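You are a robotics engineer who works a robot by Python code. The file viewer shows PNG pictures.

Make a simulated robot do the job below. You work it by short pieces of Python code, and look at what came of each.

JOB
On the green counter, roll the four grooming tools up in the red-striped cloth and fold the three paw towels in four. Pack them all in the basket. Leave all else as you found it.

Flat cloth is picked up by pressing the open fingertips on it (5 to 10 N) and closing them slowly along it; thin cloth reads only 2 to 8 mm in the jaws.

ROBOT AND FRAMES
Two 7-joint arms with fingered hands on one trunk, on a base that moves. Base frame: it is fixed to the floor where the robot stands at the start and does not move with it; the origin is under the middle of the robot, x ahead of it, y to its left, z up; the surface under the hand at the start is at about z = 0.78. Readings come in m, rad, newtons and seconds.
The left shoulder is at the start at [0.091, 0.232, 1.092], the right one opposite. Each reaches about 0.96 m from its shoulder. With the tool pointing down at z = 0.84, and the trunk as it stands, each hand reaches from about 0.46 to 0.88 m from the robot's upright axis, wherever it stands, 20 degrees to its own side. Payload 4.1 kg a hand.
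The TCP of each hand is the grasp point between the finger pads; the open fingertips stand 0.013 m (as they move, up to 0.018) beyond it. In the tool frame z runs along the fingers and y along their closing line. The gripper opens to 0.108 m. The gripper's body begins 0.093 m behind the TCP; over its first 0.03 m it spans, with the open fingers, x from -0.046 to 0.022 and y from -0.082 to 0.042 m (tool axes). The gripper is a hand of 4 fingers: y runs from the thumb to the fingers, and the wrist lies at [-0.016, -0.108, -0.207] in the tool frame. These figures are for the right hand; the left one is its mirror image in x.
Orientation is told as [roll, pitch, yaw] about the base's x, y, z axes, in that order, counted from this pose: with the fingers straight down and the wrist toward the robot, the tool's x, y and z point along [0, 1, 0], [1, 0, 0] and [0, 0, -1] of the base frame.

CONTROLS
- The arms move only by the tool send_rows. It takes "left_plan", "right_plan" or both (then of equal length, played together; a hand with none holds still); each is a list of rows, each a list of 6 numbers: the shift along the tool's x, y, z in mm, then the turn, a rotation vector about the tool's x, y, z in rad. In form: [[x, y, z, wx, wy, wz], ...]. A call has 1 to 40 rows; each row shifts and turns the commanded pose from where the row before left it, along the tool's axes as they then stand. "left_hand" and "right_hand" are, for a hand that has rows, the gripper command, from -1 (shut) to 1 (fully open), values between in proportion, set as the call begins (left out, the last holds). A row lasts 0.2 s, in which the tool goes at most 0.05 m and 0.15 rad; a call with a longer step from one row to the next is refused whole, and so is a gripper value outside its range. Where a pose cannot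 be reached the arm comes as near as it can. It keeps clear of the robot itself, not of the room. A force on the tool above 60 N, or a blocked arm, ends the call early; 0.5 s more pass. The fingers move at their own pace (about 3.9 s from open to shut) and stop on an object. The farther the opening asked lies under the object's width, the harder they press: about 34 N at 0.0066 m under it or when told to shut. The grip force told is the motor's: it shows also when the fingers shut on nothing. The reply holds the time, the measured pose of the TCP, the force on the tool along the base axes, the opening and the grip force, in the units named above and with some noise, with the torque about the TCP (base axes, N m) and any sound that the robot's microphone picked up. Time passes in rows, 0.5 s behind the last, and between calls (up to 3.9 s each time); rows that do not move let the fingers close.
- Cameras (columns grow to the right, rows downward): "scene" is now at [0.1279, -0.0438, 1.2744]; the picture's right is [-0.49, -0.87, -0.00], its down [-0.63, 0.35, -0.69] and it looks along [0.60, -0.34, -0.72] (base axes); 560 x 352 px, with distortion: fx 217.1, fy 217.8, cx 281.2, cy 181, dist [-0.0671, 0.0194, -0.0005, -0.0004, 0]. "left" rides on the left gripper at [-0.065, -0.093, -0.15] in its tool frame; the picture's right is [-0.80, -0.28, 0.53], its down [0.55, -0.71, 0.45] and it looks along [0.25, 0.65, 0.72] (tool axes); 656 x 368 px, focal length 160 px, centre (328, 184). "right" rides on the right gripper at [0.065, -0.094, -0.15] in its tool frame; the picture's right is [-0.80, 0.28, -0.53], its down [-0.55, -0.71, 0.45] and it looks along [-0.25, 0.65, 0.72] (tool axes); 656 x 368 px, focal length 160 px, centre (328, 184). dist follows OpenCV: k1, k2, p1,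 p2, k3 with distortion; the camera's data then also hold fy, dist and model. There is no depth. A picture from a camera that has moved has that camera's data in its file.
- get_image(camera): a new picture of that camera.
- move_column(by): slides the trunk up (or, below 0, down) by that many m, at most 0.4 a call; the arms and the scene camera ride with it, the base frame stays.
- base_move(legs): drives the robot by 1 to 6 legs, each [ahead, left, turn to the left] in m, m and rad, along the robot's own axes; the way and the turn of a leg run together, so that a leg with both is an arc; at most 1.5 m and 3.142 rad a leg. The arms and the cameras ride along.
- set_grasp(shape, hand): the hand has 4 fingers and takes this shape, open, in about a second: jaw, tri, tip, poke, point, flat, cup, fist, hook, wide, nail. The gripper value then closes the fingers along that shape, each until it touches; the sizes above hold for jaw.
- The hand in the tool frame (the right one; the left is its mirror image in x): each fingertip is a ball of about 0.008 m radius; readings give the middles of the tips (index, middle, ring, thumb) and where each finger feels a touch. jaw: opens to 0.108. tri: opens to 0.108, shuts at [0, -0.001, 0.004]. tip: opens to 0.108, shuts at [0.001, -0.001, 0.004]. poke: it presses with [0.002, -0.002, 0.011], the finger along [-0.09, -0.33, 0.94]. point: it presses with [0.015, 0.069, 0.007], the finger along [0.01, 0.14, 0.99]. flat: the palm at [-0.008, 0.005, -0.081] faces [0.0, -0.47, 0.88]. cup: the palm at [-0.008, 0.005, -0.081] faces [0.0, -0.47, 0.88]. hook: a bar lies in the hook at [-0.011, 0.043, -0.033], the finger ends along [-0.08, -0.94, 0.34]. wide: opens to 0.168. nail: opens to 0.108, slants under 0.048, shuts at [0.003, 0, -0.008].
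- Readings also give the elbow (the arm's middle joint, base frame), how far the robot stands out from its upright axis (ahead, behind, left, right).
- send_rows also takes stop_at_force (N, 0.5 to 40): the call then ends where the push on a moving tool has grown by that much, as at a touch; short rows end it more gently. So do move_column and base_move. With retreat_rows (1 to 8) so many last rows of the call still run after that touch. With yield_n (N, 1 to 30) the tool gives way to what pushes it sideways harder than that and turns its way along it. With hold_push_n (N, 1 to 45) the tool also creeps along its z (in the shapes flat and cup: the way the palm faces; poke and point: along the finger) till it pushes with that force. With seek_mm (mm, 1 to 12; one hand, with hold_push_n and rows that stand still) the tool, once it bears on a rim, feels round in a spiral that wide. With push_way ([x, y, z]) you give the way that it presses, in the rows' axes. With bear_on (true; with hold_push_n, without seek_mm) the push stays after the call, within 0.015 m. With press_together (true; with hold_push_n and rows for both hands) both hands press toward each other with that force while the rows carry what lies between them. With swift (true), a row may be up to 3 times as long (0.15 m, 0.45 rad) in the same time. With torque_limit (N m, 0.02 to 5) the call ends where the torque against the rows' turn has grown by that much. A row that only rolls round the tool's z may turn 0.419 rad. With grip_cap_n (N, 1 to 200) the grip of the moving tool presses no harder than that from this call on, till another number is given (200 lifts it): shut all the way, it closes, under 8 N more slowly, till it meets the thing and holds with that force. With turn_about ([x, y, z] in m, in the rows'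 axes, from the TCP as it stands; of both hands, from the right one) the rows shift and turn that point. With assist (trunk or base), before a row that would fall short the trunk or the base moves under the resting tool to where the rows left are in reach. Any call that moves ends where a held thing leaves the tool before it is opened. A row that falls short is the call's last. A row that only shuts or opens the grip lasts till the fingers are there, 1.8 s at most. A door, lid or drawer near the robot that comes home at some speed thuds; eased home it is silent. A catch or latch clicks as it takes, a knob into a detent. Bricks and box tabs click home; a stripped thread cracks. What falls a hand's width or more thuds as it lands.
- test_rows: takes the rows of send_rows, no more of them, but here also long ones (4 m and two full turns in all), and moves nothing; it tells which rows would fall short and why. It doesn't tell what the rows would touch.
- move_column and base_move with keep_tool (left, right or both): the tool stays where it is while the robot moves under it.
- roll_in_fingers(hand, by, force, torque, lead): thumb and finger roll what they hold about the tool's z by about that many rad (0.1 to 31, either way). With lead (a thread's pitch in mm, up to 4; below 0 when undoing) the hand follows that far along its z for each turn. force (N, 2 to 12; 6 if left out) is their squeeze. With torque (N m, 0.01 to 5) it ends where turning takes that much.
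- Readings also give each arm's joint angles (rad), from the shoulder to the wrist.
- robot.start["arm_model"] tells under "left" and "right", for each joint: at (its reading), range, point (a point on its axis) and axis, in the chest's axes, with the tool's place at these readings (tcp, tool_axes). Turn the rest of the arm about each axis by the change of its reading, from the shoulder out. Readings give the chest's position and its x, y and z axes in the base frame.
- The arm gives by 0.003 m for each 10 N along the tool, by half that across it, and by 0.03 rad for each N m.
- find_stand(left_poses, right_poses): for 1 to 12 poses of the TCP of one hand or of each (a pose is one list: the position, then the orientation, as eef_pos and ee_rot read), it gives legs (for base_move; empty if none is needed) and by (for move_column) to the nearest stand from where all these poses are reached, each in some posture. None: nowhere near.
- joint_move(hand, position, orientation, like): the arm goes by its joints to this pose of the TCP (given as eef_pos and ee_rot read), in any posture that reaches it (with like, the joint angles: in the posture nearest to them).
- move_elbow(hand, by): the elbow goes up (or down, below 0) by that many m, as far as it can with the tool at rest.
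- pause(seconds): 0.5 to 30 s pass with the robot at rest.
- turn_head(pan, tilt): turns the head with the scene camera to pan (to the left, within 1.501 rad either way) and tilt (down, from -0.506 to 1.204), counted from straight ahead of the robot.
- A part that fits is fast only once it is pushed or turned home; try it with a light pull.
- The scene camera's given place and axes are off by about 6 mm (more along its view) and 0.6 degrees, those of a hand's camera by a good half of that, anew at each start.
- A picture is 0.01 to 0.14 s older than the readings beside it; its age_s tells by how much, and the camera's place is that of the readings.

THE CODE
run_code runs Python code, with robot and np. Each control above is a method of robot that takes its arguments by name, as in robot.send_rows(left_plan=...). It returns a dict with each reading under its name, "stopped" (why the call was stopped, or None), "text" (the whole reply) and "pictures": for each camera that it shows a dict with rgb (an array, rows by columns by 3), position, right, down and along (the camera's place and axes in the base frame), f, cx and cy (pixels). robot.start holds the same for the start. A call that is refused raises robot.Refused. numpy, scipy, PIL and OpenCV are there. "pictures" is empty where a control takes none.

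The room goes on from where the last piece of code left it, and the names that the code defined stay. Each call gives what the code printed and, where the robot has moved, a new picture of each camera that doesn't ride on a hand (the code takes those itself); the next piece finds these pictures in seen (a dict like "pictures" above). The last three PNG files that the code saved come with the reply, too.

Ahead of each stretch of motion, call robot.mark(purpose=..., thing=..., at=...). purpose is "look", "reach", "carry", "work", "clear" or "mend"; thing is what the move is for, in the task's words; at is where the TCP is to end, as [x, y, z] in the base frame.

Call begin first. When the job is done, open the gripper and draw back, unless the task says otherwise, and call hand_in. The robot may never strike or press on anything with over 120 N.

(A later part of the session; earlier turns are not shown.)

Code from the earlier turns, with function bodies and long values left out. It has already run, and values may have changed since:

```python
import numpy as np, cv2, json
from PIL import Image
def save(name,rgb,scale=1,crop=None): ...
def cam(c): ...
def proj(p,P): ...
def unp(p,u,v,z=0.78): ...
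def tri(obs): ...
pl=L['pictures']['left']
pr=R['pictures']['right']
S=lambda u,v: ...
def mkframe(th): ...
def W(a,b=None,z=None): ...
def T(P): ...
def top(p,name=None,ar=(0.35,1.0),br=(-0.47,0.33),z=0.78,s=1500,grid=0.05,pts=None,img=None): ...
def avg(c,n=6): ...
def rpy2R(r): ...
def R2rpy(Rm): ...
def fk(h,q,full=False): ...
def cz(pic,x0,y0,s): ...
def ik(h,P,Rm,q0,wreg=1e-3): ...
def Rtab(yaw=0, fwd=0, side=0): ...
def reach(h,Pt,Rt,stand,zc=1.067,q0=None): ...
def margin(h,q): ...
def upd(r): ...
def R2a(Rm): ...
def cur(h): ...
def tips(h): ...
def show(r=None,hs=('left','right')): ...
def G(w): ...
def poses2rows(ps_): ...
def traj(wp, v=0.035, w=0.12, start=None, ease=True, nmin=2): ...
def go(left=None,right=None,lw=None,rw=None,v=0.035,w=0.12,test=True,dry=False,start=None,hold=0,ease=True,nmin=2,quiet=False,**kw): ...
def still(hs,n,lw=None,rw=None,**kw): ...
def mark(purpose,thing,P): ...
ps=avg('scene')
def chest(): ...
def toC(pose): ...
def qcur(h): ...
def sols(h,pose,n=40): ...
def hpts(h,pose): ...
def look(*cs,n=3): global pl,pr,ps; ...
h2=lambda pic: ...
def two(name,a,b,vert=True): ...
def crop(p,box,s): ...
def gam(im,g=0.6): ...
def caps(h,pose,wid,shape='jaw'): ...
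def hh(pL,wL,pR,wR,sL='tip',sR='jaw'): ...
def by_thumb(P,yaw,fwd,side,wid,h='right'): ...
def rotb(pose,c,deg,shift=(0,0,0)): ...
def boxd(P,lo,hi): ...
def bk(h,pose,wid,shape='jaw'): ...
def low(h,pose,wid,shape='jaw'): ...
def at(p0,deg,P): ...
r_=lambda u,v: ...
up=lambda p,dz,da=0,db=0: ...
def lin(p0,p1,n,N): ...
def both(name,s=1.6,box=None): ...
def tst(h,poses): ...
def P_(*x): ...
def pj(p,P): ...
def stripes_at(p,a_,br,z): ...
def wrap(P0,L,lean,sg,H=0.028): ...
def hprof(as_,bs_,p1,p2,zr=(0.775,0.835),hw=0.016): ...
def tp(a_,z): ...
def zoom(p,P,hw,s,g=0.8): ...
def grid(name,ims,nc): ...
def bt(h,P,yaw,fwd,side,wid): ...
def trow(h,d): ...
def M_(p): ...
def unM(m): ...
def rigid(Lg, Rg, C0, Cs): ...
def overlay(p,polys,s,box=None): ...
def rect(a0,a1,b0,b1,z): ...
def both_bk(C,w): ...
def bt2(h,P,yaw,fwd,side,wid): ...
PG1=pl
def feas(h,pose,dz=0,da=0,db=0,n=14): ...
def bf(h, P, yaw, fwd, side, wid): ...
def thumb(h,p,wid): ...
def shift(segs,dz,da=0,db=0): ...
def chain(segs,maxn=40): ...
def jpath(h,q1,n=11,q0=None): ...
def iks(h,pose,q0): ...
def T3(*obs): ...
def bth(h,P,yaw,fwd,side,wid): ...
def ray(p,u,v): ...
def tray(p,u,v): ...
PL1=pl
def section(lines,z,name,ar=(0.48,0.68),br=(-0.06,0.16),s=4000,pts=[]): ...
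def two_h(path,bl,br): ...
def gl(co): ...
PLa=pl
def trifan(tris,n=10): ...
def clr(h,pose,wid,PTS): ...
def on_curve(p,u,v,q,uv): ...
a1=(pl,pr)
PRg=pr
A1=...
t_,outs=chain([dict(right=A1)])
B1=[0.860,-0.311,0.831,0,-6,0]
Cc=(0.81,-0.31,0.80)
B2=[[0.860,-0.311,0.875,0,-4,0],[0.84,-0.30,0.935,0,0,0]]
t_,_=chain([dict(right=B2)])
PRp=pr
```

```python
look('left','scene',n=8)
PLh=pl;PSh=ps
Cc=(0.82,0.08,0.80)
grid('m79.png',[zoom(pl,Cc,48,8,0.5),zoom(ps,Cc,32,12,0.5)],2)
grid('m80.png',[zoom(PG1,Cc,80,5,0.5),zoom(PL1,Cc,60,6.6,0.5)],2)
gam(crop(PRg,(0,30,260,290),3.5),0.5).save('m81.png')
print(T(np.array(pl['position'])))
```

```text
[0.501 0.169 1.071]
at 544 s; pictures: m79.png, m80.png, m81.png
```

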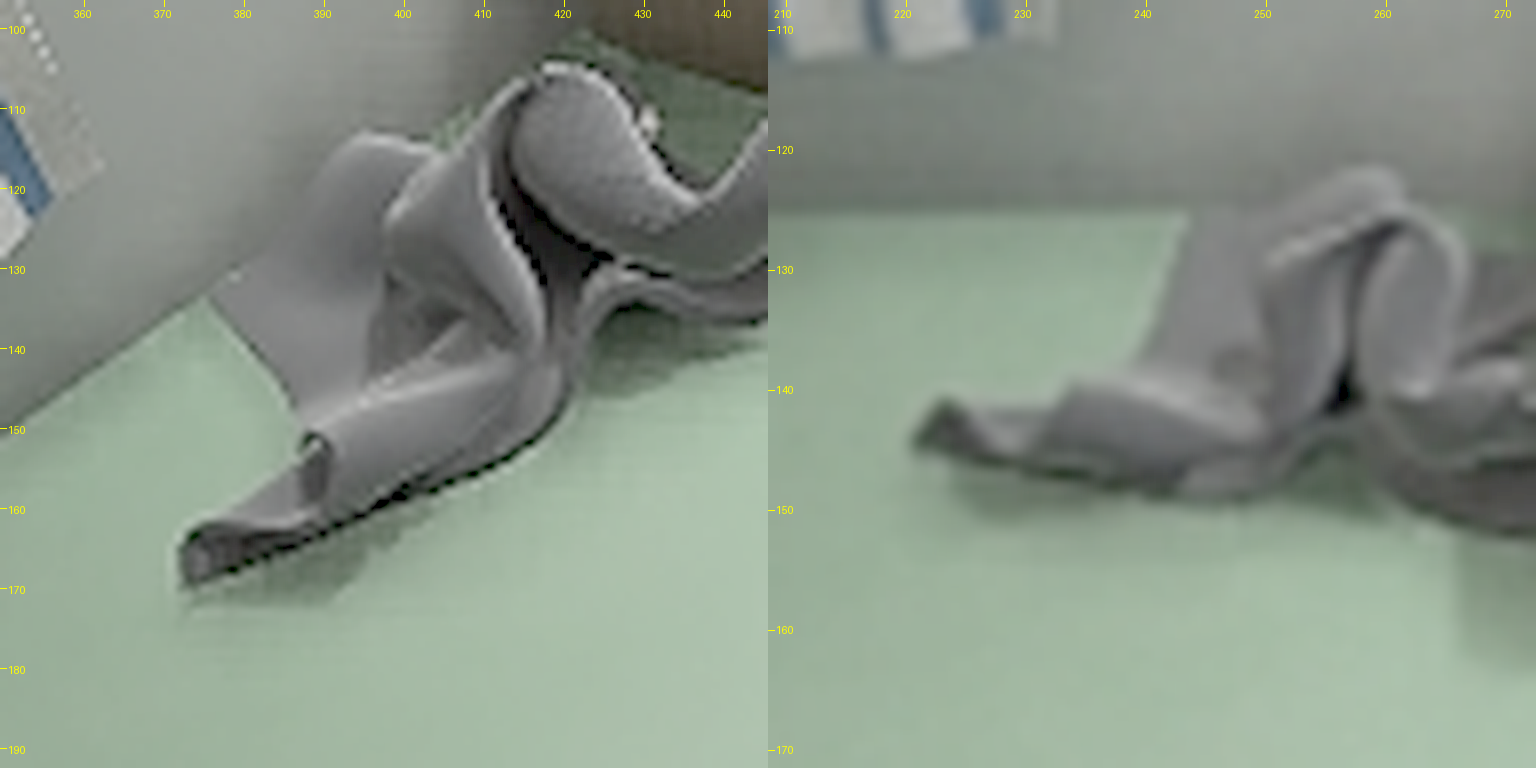

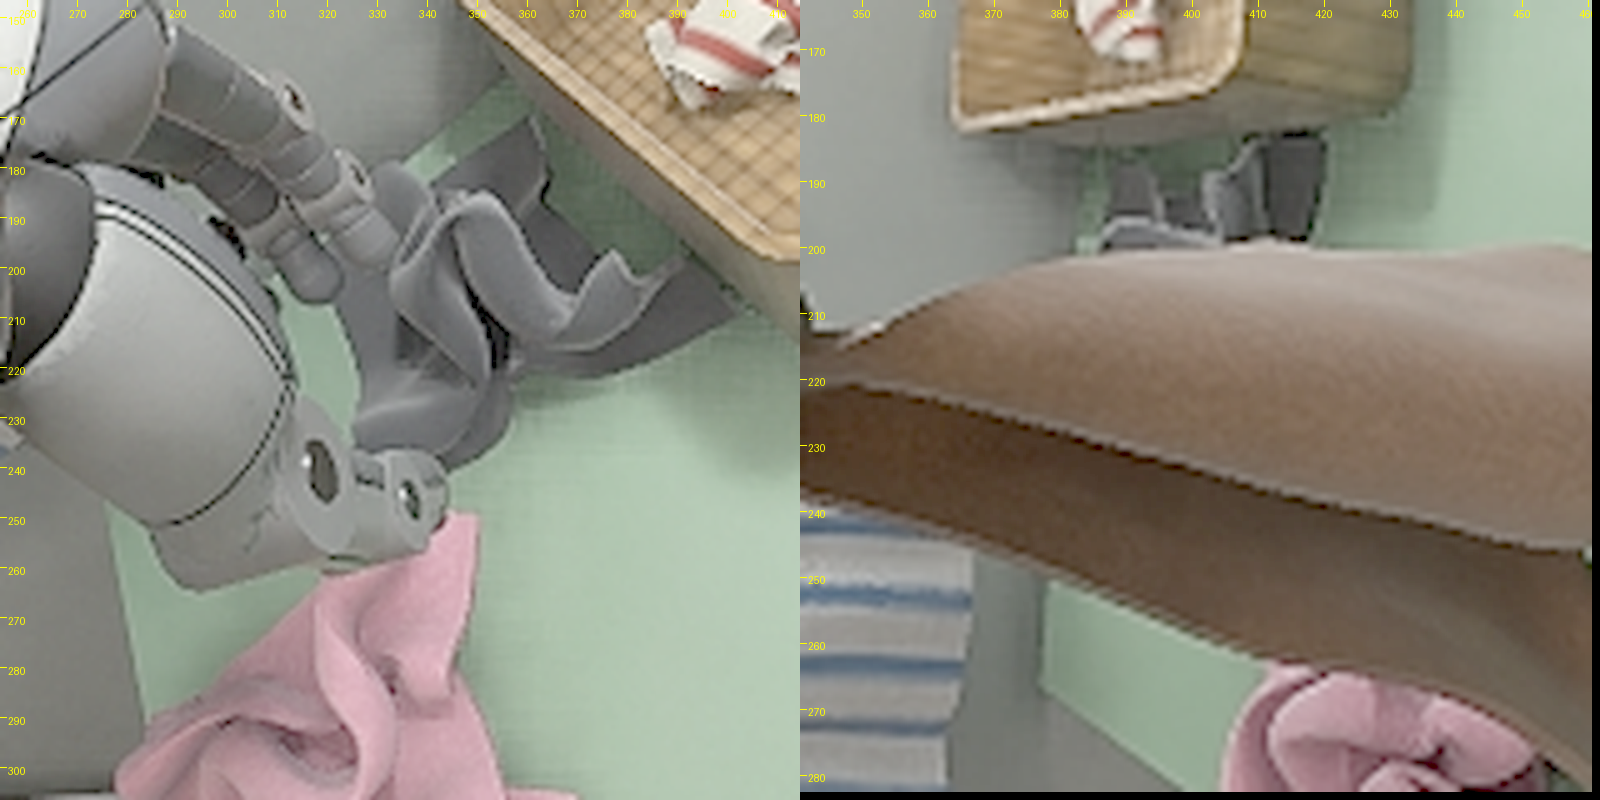

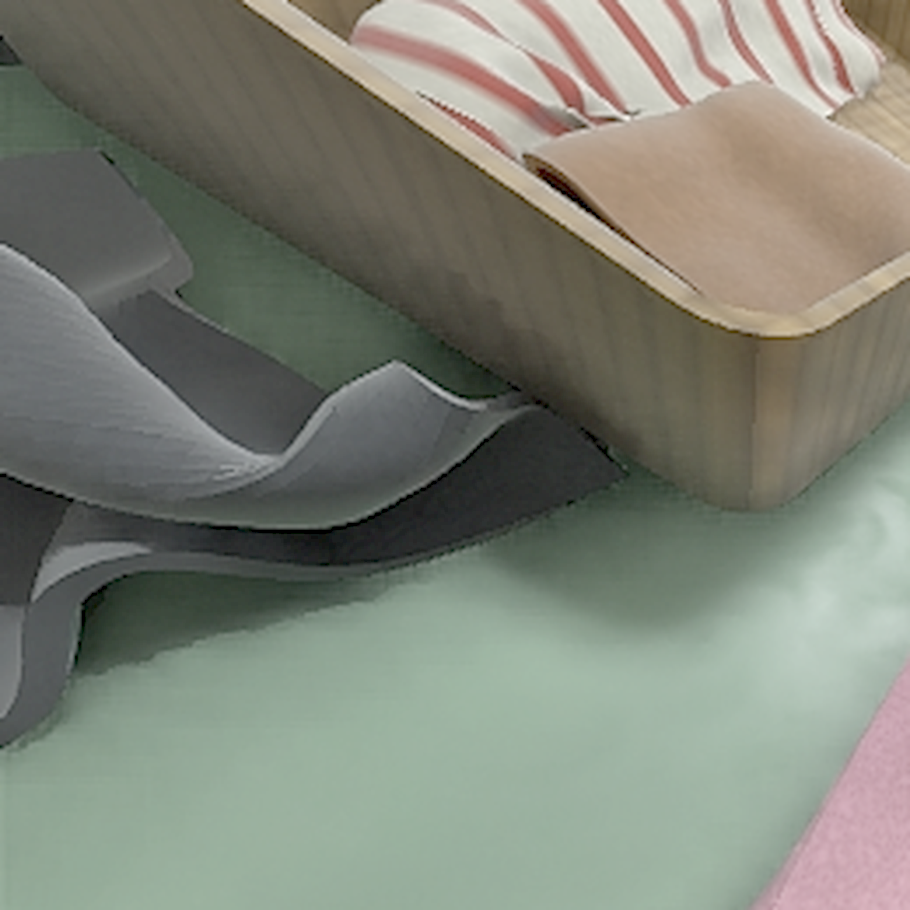

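```python
Cc=(0.815,0.135,0.795)
views=[PLh,PSh,PLa,a1[0],a1[1],PRp]
ims=[]
for q in views:
    d_=np.linalg.norm(T(np.array(q['position']))-Cc); u_,v_=pj(q,np.array(Cc)); print(T(np.array(q['position'])).round(3),round(d_,2),round(u_),round(v_))
    ims.append(zoom(q,Cc,22,12,0.5))
grid('m82.png',ims,3)
```

```text
[0.501 0.169 1.071] 0.42 380 161
[ 0.155 -0.069  1.274] 0.84 227 142
[0.442 0.144 1.07 ] 0.46 362 155
[0.702 0.072 1.286] 0.51 444 80
[ 0.535 -0.062  1.079] 0.44 328 221
[ 0.748 -0.234  1.088] 0.48 -94 67
at 544 s; pictures: m82.png
```

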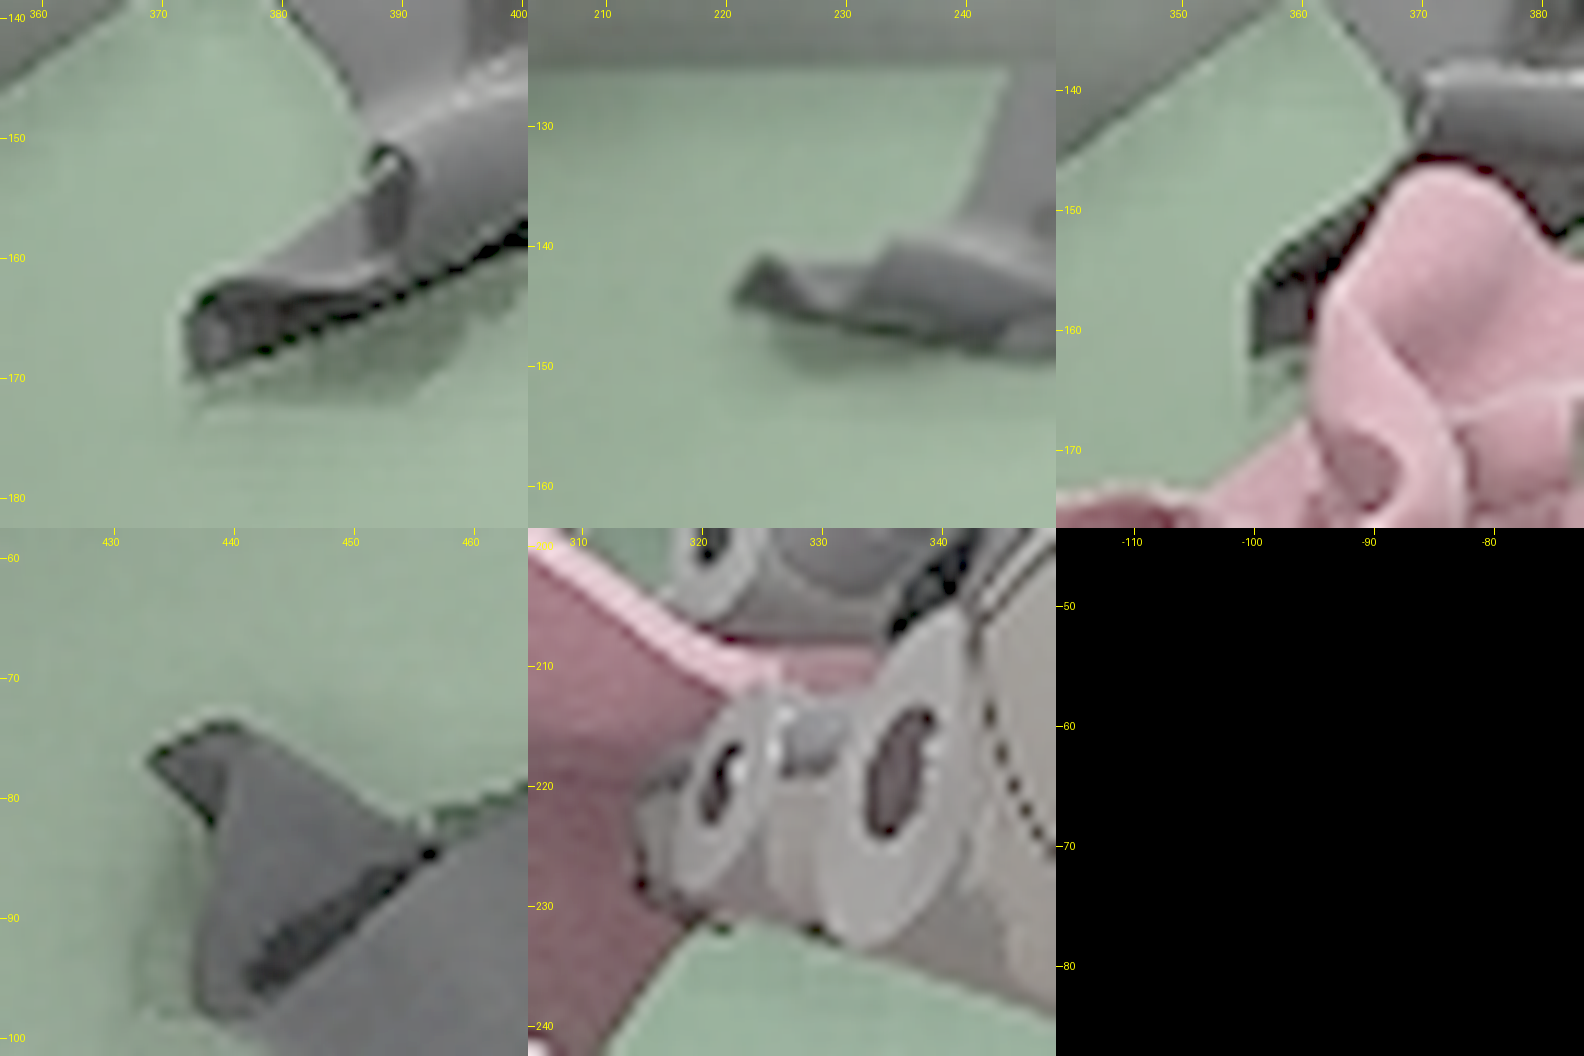

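```python
PLt=a1[0]
gt=T3((PLh,372.5,170),(PSh,220.7,144.7),(PLt,433,77.3),(PLa,356,162))
ga=T3((PLh,374.5,162.5),(PSh,223.5,141),(PLt,439,73.7))
gv=T3((PLh,385,154),(PLt,454,82.5))
gp2=T3((PLh,388.5,150.5),(PSh,234,139),(PLa,370.5,138))
T3((PLh,375.5,133.5),(PSh,243,125.5))
T3((PRg,179,165.5),(PG1,402,207))
T3((PRg,113,133.5),(PG1,377.5,197))
print([T(unp(PLh,u_,v_,0.783)).round(3) for u_,v_ in [(372.5,170),(380,166.5),(390,162.5),(400,158.5),(410,154.5),(420,147)]])
print([T(unp(PLt,u_,v_,0.80)).round(3) for u_,v_ in [(439,78),(438,83),(437,90),(437,97),(441,96),(455,85)]])
grid('m83.png',[Image.fromarray(top(q,None,ar=(0.74,0.96),br=(-0.07,0.20),s=2600,z=0.79,grid=0.02,img=np.asarray(gam(Image.fromarray(np.asarray(q['rgb']).astype(np.uint8)),0.5)))) for q in (PLt,PLh)],2)
```

```text
[0.809 0.159 0.79 ] [[0.8, -0.5], [-0.3, -0.3], [0.0, -0.6], [0.3, 0.6]]
[0.817 0.149 0.799] [[-0.5, 0.4], [-0.5, -0.1], [1.1, 1.0]]
[0.823 0.115 0.798] [[0.2, -0.1], [-0.0, -0.2]]
[0.799 0.102 0.826] [[2.3, -3.4], [-0.3, -1.3], [-0.6, 4.4]]
[0.941 0.092 0.787] [[-0.0, -0.1], [0.0, 0.1]]
[ 0.77  -0.056  0.784] [[-0.3, -0.1], [0.1, 0.1]]
[ 0.795 -0.031  0.833] [[2.9, 0.9], [-0.9, -0.3]]
[array([0.816, 0.161, 0.783]), array([0.812, 0.142, 0.783]), array([0.804, 0.118, 0.783]), array([0.797, 0.095, 0.783]), array([0.79 , 0.074, 0.783]), array([0.793, 0.048, 0.783])]
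[array([0.811, 0.145, 0.8  ]), array([0.804, 0.139, 0.8  ]), array([0.794, 0.129, 0.8  ]), array([0.785, 0.117, 0.8  ]), array([0.791, 0.112, 0.8  ]), array([0.82 , 0.109, 0.8  ])]
at 544 s; pictures: m83.png
```

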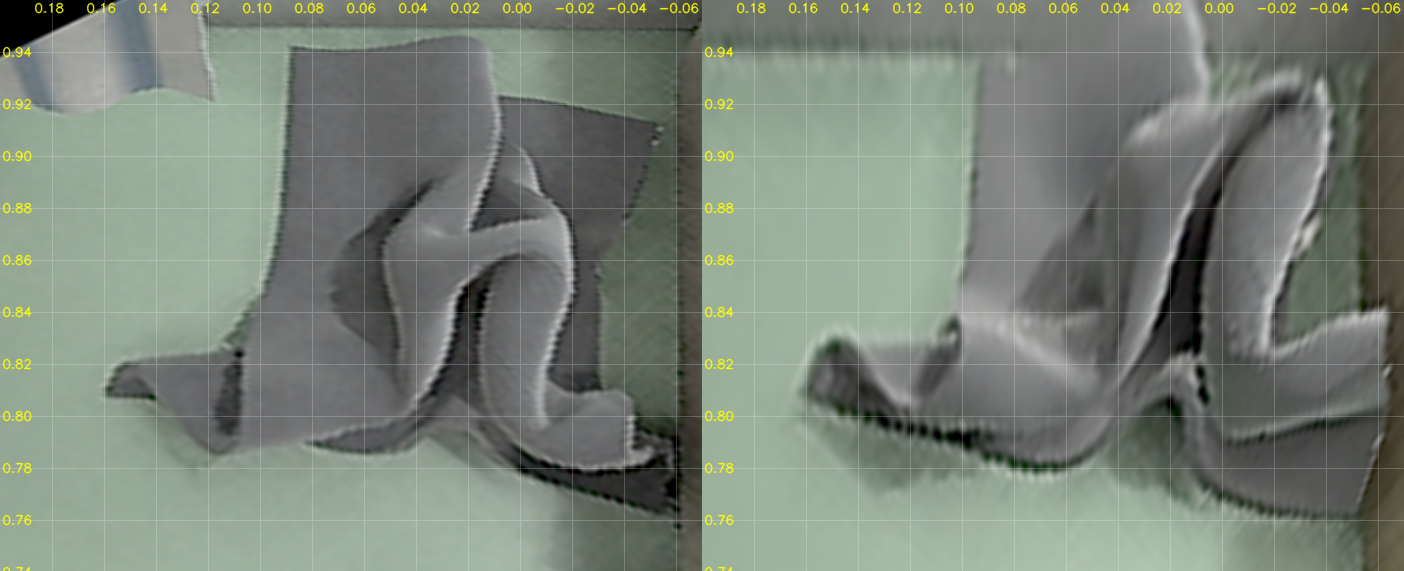

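```python
Lw=[[0.68,0.20,0.91,2,20,0],[0.74,0.16,0.865,4,30,-3],[0.785,0.142,0.828,5,35,-5]]
Rw=[[0.77,-0.265,0.975,0,4,14],[0.66,-0.195,0.98,0,8,36],[0.575,-0.145,0.95,0,10,50]]
t_,outs=chain([dict(left=Lw,right=Rw,v=0.035,w=0.13),dict(left=[[0.812,0.14,0.80,5,35,-5]])]); print(t_)
o=outs[0]; print(min(float(hh(l,0.04,r_,0.05,'jaw','jaw')[0]) for l,r_ in zip(o['left'],o['right'])),min(bk('right',q,0.04) for q in o['right']))
C_=caps('left',[0.812,0.14,0.80,5,35,-5],0.04); print((C_[:,0]+C_[:,3]).max())
if t_.split(' ',1)[1].startswith('every'):
    mark('reach','grey paw towel corner',[0.812,0.14,0.80])
    r=go(left=Lw,right=Rw,lw=0.04,rw=0.04,v=0.035,w=0.13,hold=1)
    look('left','right',n=6)
    Cc=(0.81,0.13,0.795)
    grid('m84.png',[zoom(pl,Cc,45,9,0.5),zoom(pr,Cc,25,16,0.5)],2)
    print(pj(pl,gt),pj(pl,ga),pj(pl,gv))
```

```text
11 left hand would fall short: row 9, 10, 11 (row 9: joint 5 at its end ; short by 0.017 m and 0.017 rad; another posture of the arm reaches the last pose) || segs of rows: 00000000001
0.1886 0.0693
0.8469894548025912
at 544 s; pictures: scene
```

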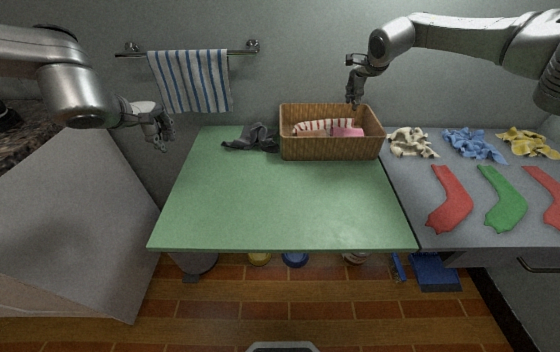

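```python
for ang in [(0,15,0),(0,22,0),(0,28,0),(10,25,0),(10,30,5),(0,25,-20),(0,35,-20),(0,35,15),(20,35,0),(20,35,-20),(10,45,0),(0,30,-30)]:
    R_=Rtab(*ang); g_=np.r_[0.812,0.14,0.80,ang]; pre=np.r_[g_[:3]-0.04*R_[:,2],ang]
    t_,_=chain([dict(left=[[0.70,0.19,0.90,ang[0]/2,(ang[1]+10)/2,ang[2]/2],pre]),dict(left=[g_]),dict(left=[up(g_,0.05,-0.05),[0.68,0.11,1.0,30,10,15],[0.59,0.06,1.14,60,0,22]])]); C_=caps('left',g_,0.035); print(ang,round((C_[:,0]+C_[:,3]).max(),3),t_[:130])
```

```text
(0, 15, 0) 0.854 20 every row is in reach
(0, 22, 0) 0.848 21 every row is in reach
(0, 28, 0) 0.846 20 every row is in reach
(10, 25, 0) 0.847 19 every row is in reach
(10, 30, 5) 0.847 19 every row is in reach
(0, 25, -20) 0.85 22 every row is in reach
(0, 35, -20) 0.85 23 every row is in reach
(0, 35, 15) 0.846 21 every row is in reach
(20, 35, 0) 0.846 20 every row is in reach
(20, 35, -20) 0.845 21 left hand would fall short: row 5, 6 (row 5: joint 5 at its end ; short by 0.042 m and 0.087 rad; another posture of the arm re
(10, 45, 0) 0.844 22 every row is in reach
(0, 30, -30) 0.852 24 every row is in reach
at 544 s; pictures: scene
```

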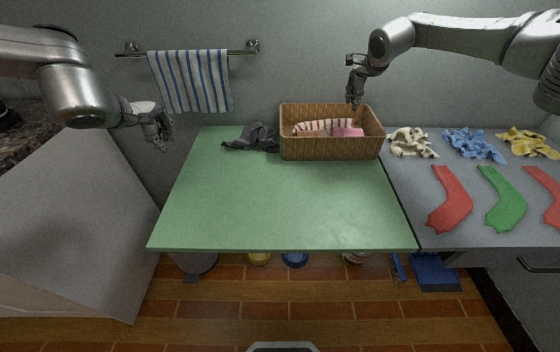

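```python
Lw=[[0.68,0.20,0.915,0,14,0],[0.745,0.16,0.875,0,19,0],[0.792,0.142,0.838,0,22,0]]
t_,outs=chain([dict(left=Lw,right=Rw,v=0.035,w=0.13),dict(left=[[0.812,0.14,0.80,0,22,0]])]); print(t_)
if t_.split(' ',1)[1].startswith('every'):
    mark('reach','grey paw towel corner',[0.812,0.14,0.80])
    r=go(left=Lw,right=Rw,lw=0.036,rw=0.04,v=0.035,w=0.13,hold=1)
    look('left','right',n=6)
    Cc=(0.81,0.13,0.795)
    grid('m84.png',[zoom(pl,Cc,45,9,0.5),zoom(pr,Cc,25,16,0.5)],2)
    print(pj(pl,gt),pj(pl,ga),pj(pl,gv))
```

```text
11 every row is in reach
t 547.1 stopped: None
  >> left joints allow a turn about the tool's z of: [1.92, -5.585] | right joints allow a turn about the tool's z of: [6.283, -2.618]
  left [0.792 0.143 0.837] [-0.  21.9  0.1] F [-2.5 -1.4  0.2] w 0.0331 gf 0.0 q [ 1.73  0.95 -1.92  1.61 -2.54  0.73 -1.42]
  right [ 0.574 -0.146  0.948] [ 0.1 10.4 50.3] F [-0.3  1.2 -1.1] w 0.0382 gf 0.2 q [ 1.35  1.34 -1.27  2.23 -2.43  0.51 -1.11]
[339.491 233.803] [340.72  222.071] [360.62  207.538]
at 547 s; pictures: scene, m84.png
```

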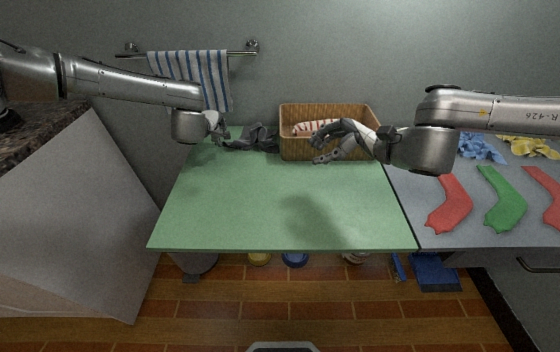

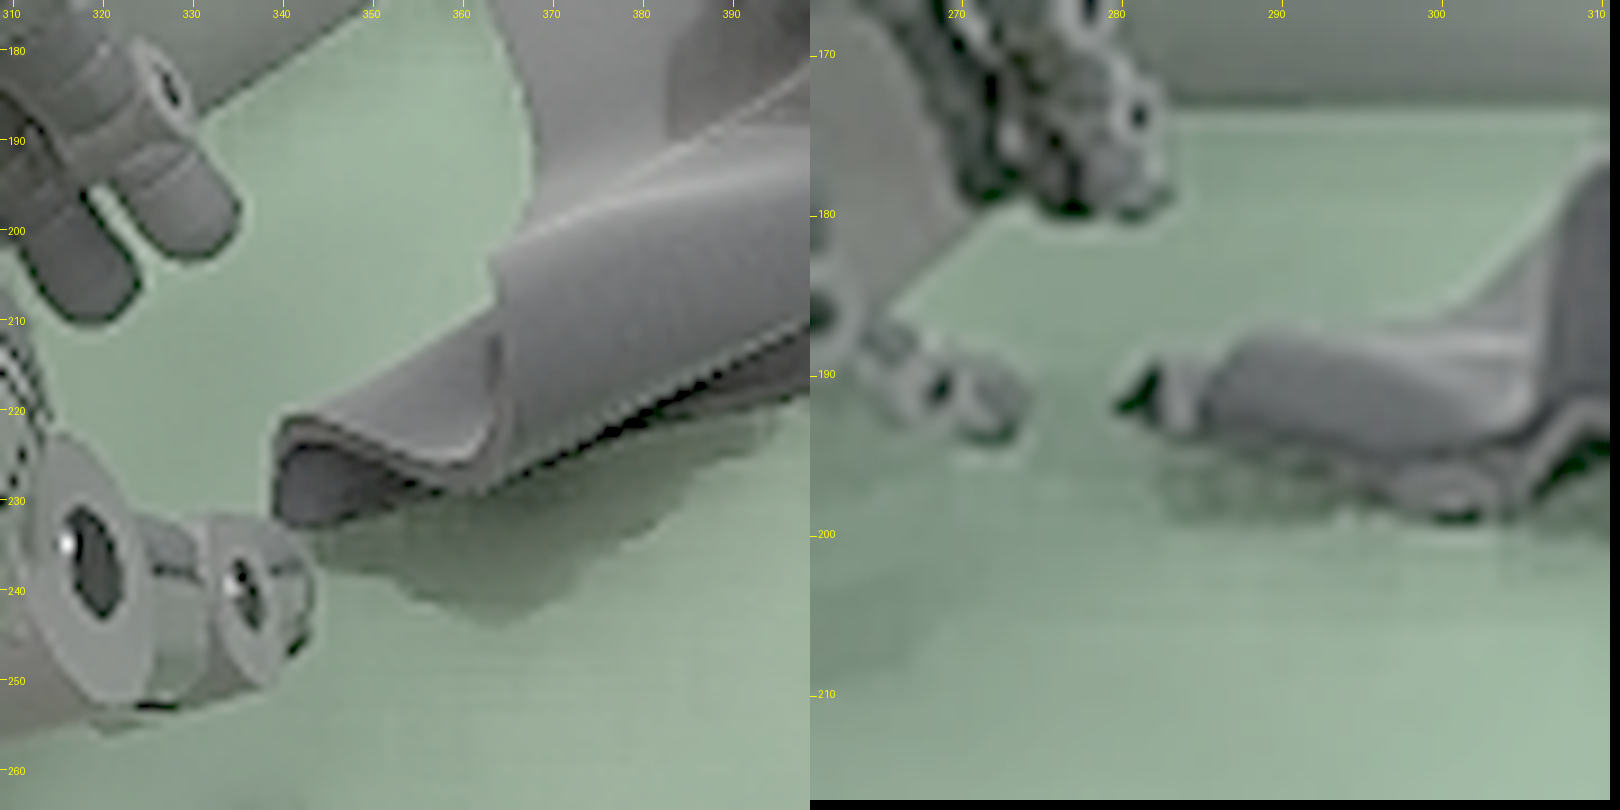

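```python
gt=T3((pl,340,233),(PLh,372.5,170),(PLt,433,77.3),(pr,279.7,192))
ga=T3((pl,341,221.5),(PLh,374.5,162.5),(PLt,439,73.7),(pr,282,189))
edge_t=[(439,73.7),(439.3,78),(438.3,83),(437,90),(437,97)]
for u_,v_ in [(346,222.5),(351,225),(357,227.5),(361,227)]: on_curve(pl,u_,v_,PLt,edge_t)
for u_,v_ in [(346,233),(351,231.5),(355,230)]: on_curve(pl,u_,v_,PLh,[(372.5,170),(380,167),(390,163)])
for u_,v_ in [(346,220),(353,215.5),(361,210)]: on_curve(pl,u_,v_,PLt,[(439,73.7),(447,78),(454,82.5)])
```

```text
[0.807 0.159 0.794] [[-1.9, -0.2], [0.5, -1.3], [-0.3, -0.5], [0.2, 1.1]]
[0.815 0.149 0.804] [[-1.9, -0.1], [-0.9, -0.3], [0.4, 1.2], [0.3, 0.7]]
[0.805 0.139 0.804] 0.0
[0.8   0.135 0.801] 0.0
[0.794 0.129 0.798] 0.0
[0.789 0.123 0.8  ] 0.0
[0.8   0.147 0.794] 0.0
[0.798 0.14  0.793] 0.0
[0.8   0.135 0.79 ] 0.0
[0.82  0.142 0.795] 0.0
[0.822 0.131 0.794] 0.0
[0.823 0.117 0.794] 0.0
at 547 s; pictures: none, as the robot has not moved
```

```python
g_=[0.8105,0.142,0.7992,-4,14,0]
print(low('left',g_,0.04),low('left',up(g_,-0.004),0))
r=go(left=[[0.806,0.142,0.817,-3,17,0],g_],lw=0.040,v=0.01,quiet=True)
look('left',n=1); q1=pl
rows=[trow('left',(0,0,-0.5))]*8+[[0.]*6]*2
r=upd(robot.send_rows(left_plan=rows,left_hand=-1,grip_cap_n=20)); show(r,['left'])
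look('left',n=1)
grid('m85.png',[zoom(q1,Cc,45,7,0.5),zoom(pl,Cc,45,7,0.5)],2)
```

```text
0.7805 0.7814
t 552.8 stopped: None
  >> left_mean force: [-0.73, 0.37, 2.26] | right_mean force: [0.31, 1.45, -1.06] | left joints allow a turn about the tool's z of: [1.745, -2.269]
  left [0.81  0.142 0.797] [-4.  13.9  0.1] F [-0.9 -0.1  2.2] w 0.0 gf 20.3 q [ 1.74  0.85 -2.07  1.37 -2.22  0.47 -1.67]
at 553 s; pictures: scene, m85.png
```

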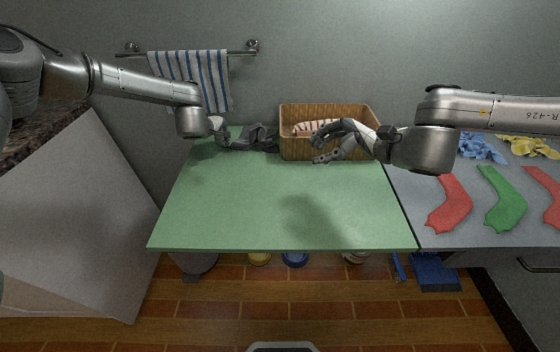

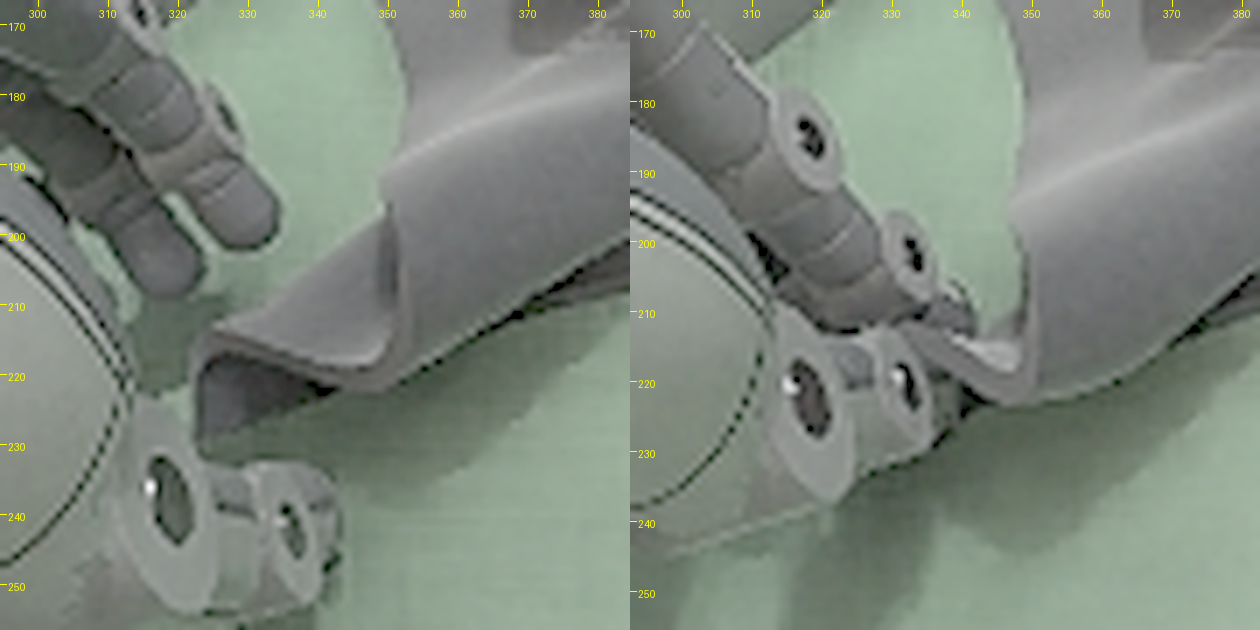

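```python
Lw=[[0.795,0.143,0.818,-3,15,2],[0.70,0.14,0.865,0,15,12]]
Lw2=[[0.625,0.11,0.98,8,8,28],[0.585,0.07,1.14,15,0,42]]
t_,outs=chain([dict(left=Lw),dict(left=Lw2)]); print(t_)
if t_.split(' ',1)[1].startswith('every'):
    mark('carry','grey paw towel',Lw2[-1])
    r=go(left=Lw,v=[0.012,0.022],w=0.1)
    look('left','right',n=1)
    both('m86.png',1.4)
```

```text
10 every row is in reach
t 555.1 stopped: None
  >> left joints allow a turn about the tool's z of: [0.698, -5.236]
  left [0.7   0.14  0.863] [-0.  14.9 11.7] F [-0.2 -0.2 -1.1] w 0.0 gf 20.2 q [ 1.95  0.94 -2.06  1.86 -2.32  0.99 -1.47]
at 555 s; pictures: scene, m86.png
```

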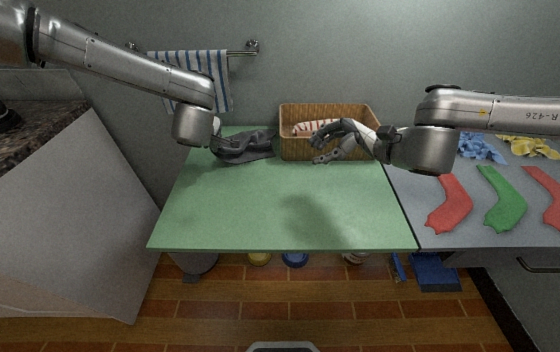

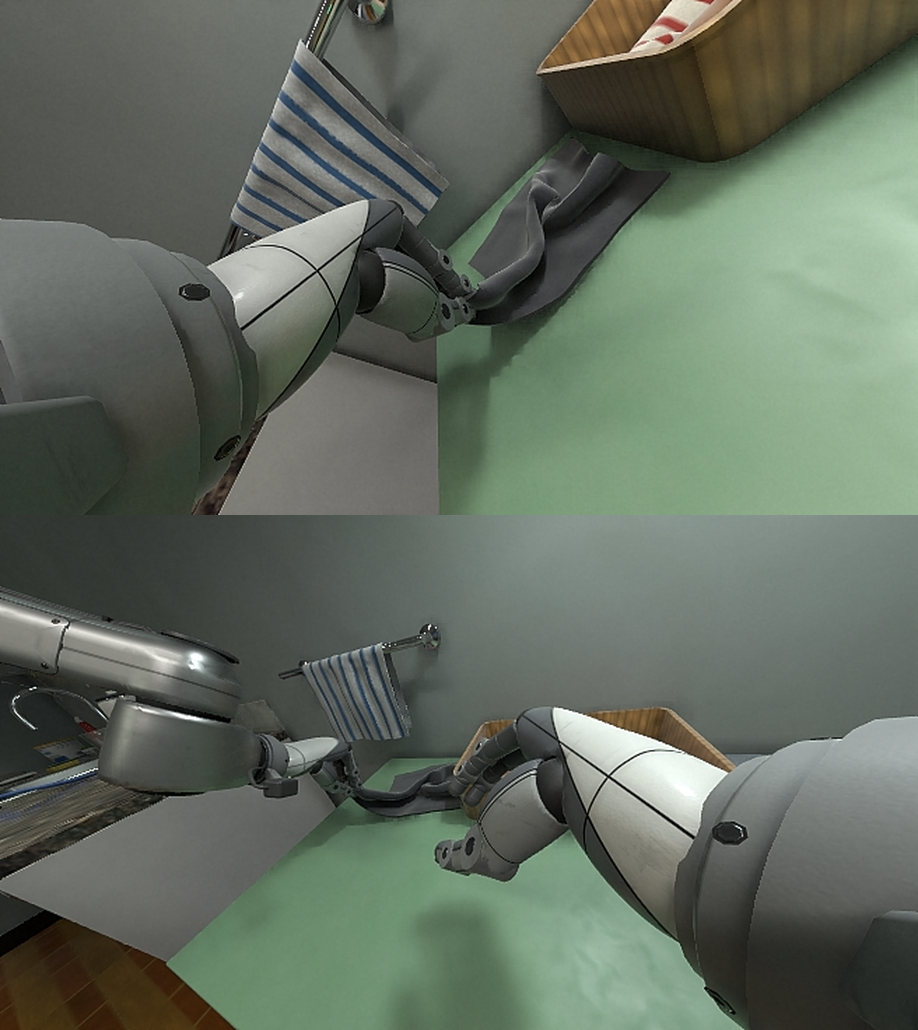

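```python
r=go(left=Lw2,v=0.028,w=0.1,hold=8)
look('left','right','scene',n=1)
Cc=(0.585,0.06,0.96)
zoom(pl,Cc,120,3.7,0.5).save('m87.png');zoom(pr,Cc,125,3.6,0.5).save('m88.png');zoom(ps,Cc,80,5.5,0.5).save('m89.png')
```

```text
t 560.9 stopped: None
  >> left_mean force: [-0.03, -1.35, 0.72] | right_mean force: [-0.31, 1.52, -0.63] | left joints allow a turn about the tool's z of: [0.873, -1.047]
  left [0.584 0.069 1.139] [15.2 -0.  42.3] F [ 1.  -2.5  1. ] w 0.0 gf 20.2 q [ 2.44  0.69 -1.98  1.52 -1.49  1.74 -2.15]
at 563 s; pictures: scene, m87.png, m88.png, m89.png
```

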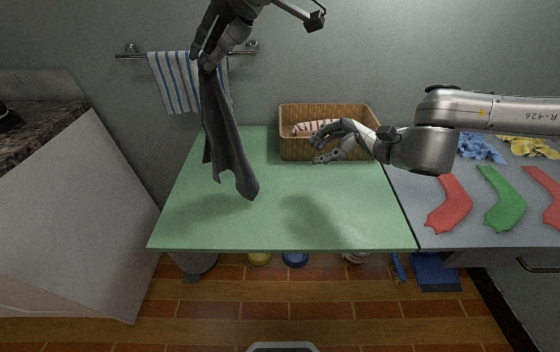

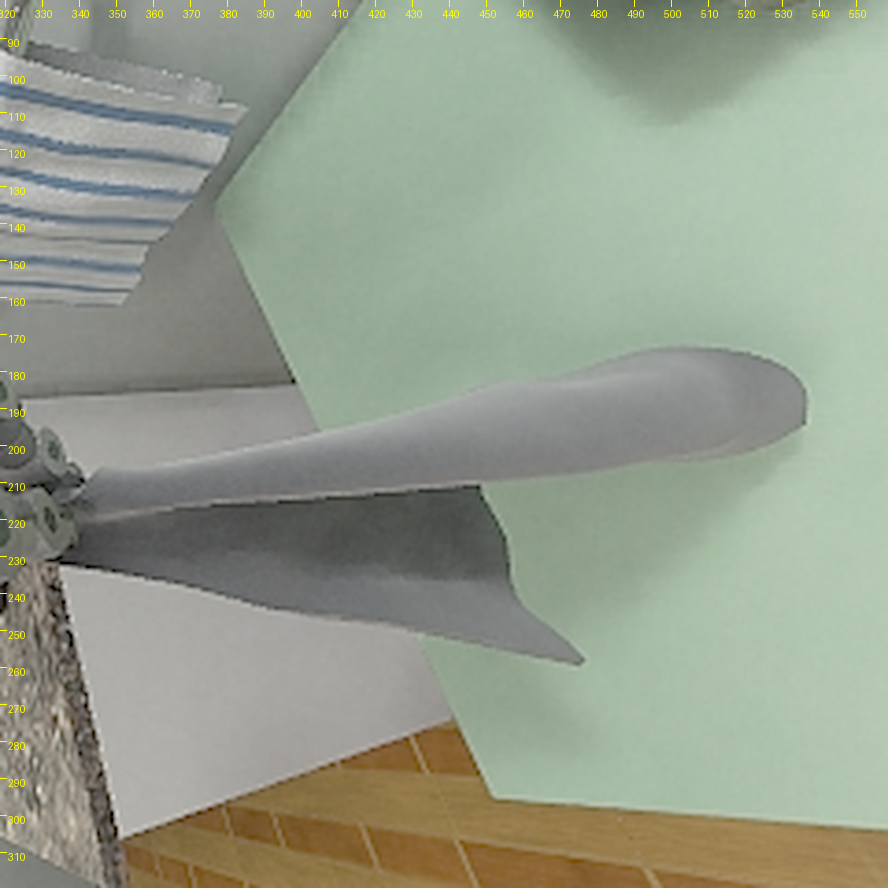

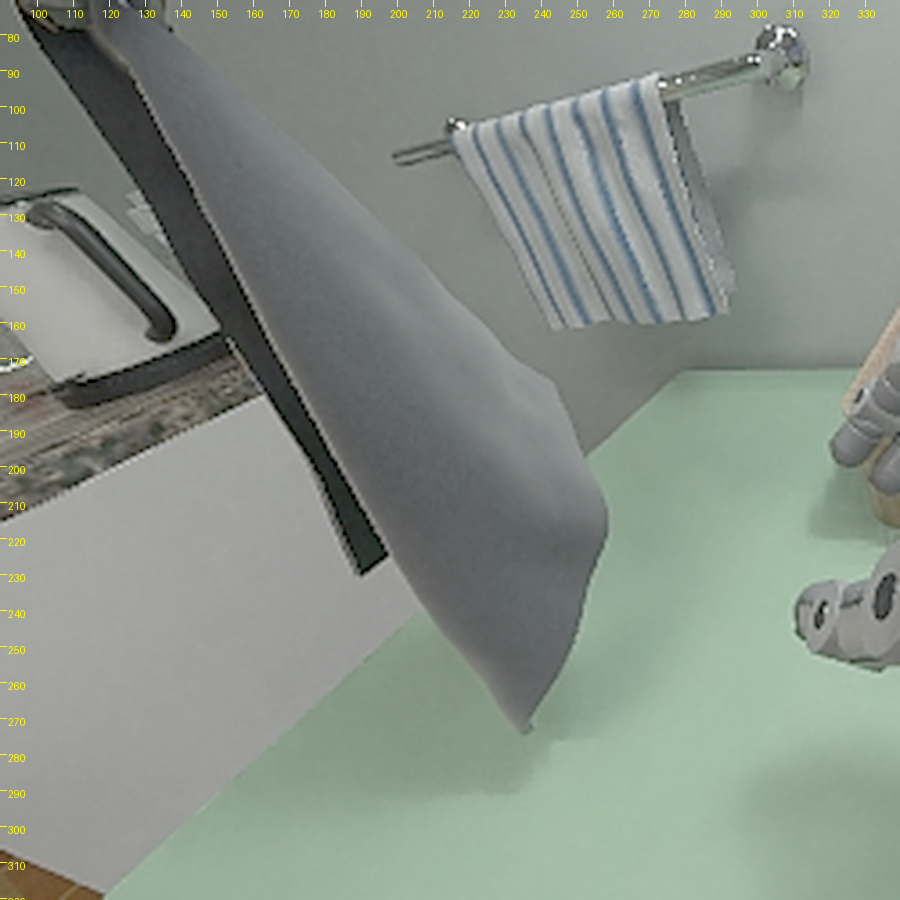

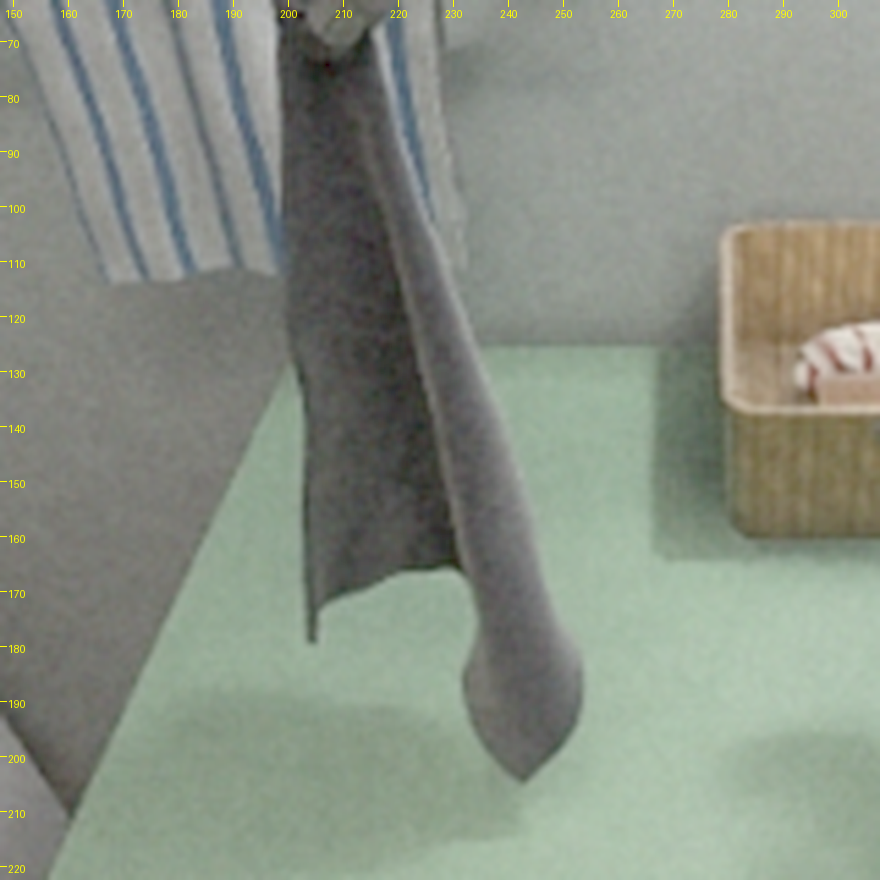

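```python
for Lp in ([0.575,0.06,1.14,-25,32,40],[0.575,0.06,1.14,-25,32,30],[0.575,0.06,1.14,-15,30,30]):
    t_,_=chain([dict(left=[Lp])]); print(Lp,t_[:200])
    if t_.split(' ',1)[1].startswith('every'): break
mark('work','grey paw towel',Lp)
r=go(left=[Lp],v=0.02,w=0.09,hold=10)
look('left','right','scene',n=1)
Cc=(0.585,0.04,0.96)
zoom(pl,Cc,120,3.7,0.5).save('m90.png');zoom(pr,Cc,125,3.6,0.5).save('m91.png');zoom(ps,Cc,80,5.5,0.5).save('m92.png')
```

```text
[0.575, 0.06, 1.14, -25, 32, 40] 7 every row is in reach
t 573.9 stopped: None
  >> left_mean force: [1.6, 1.1, 0.69] | right_mean force: [-0.31, 1.16, -0.58] | left joints allow a turn about the tool's z of: [0.873, -5.236]
  left [0.575 0.059 1.14 ] [-24.8  32.1  39.9] F [1.1 1.6 0.7] w 0.0 gf 20.1 q [ 2.55  0.98 -1.92  2.26 -2.17  1.38 -1.7 ]
at 577 s; pictures: scene, m90.png, m91.png, m92.png
```

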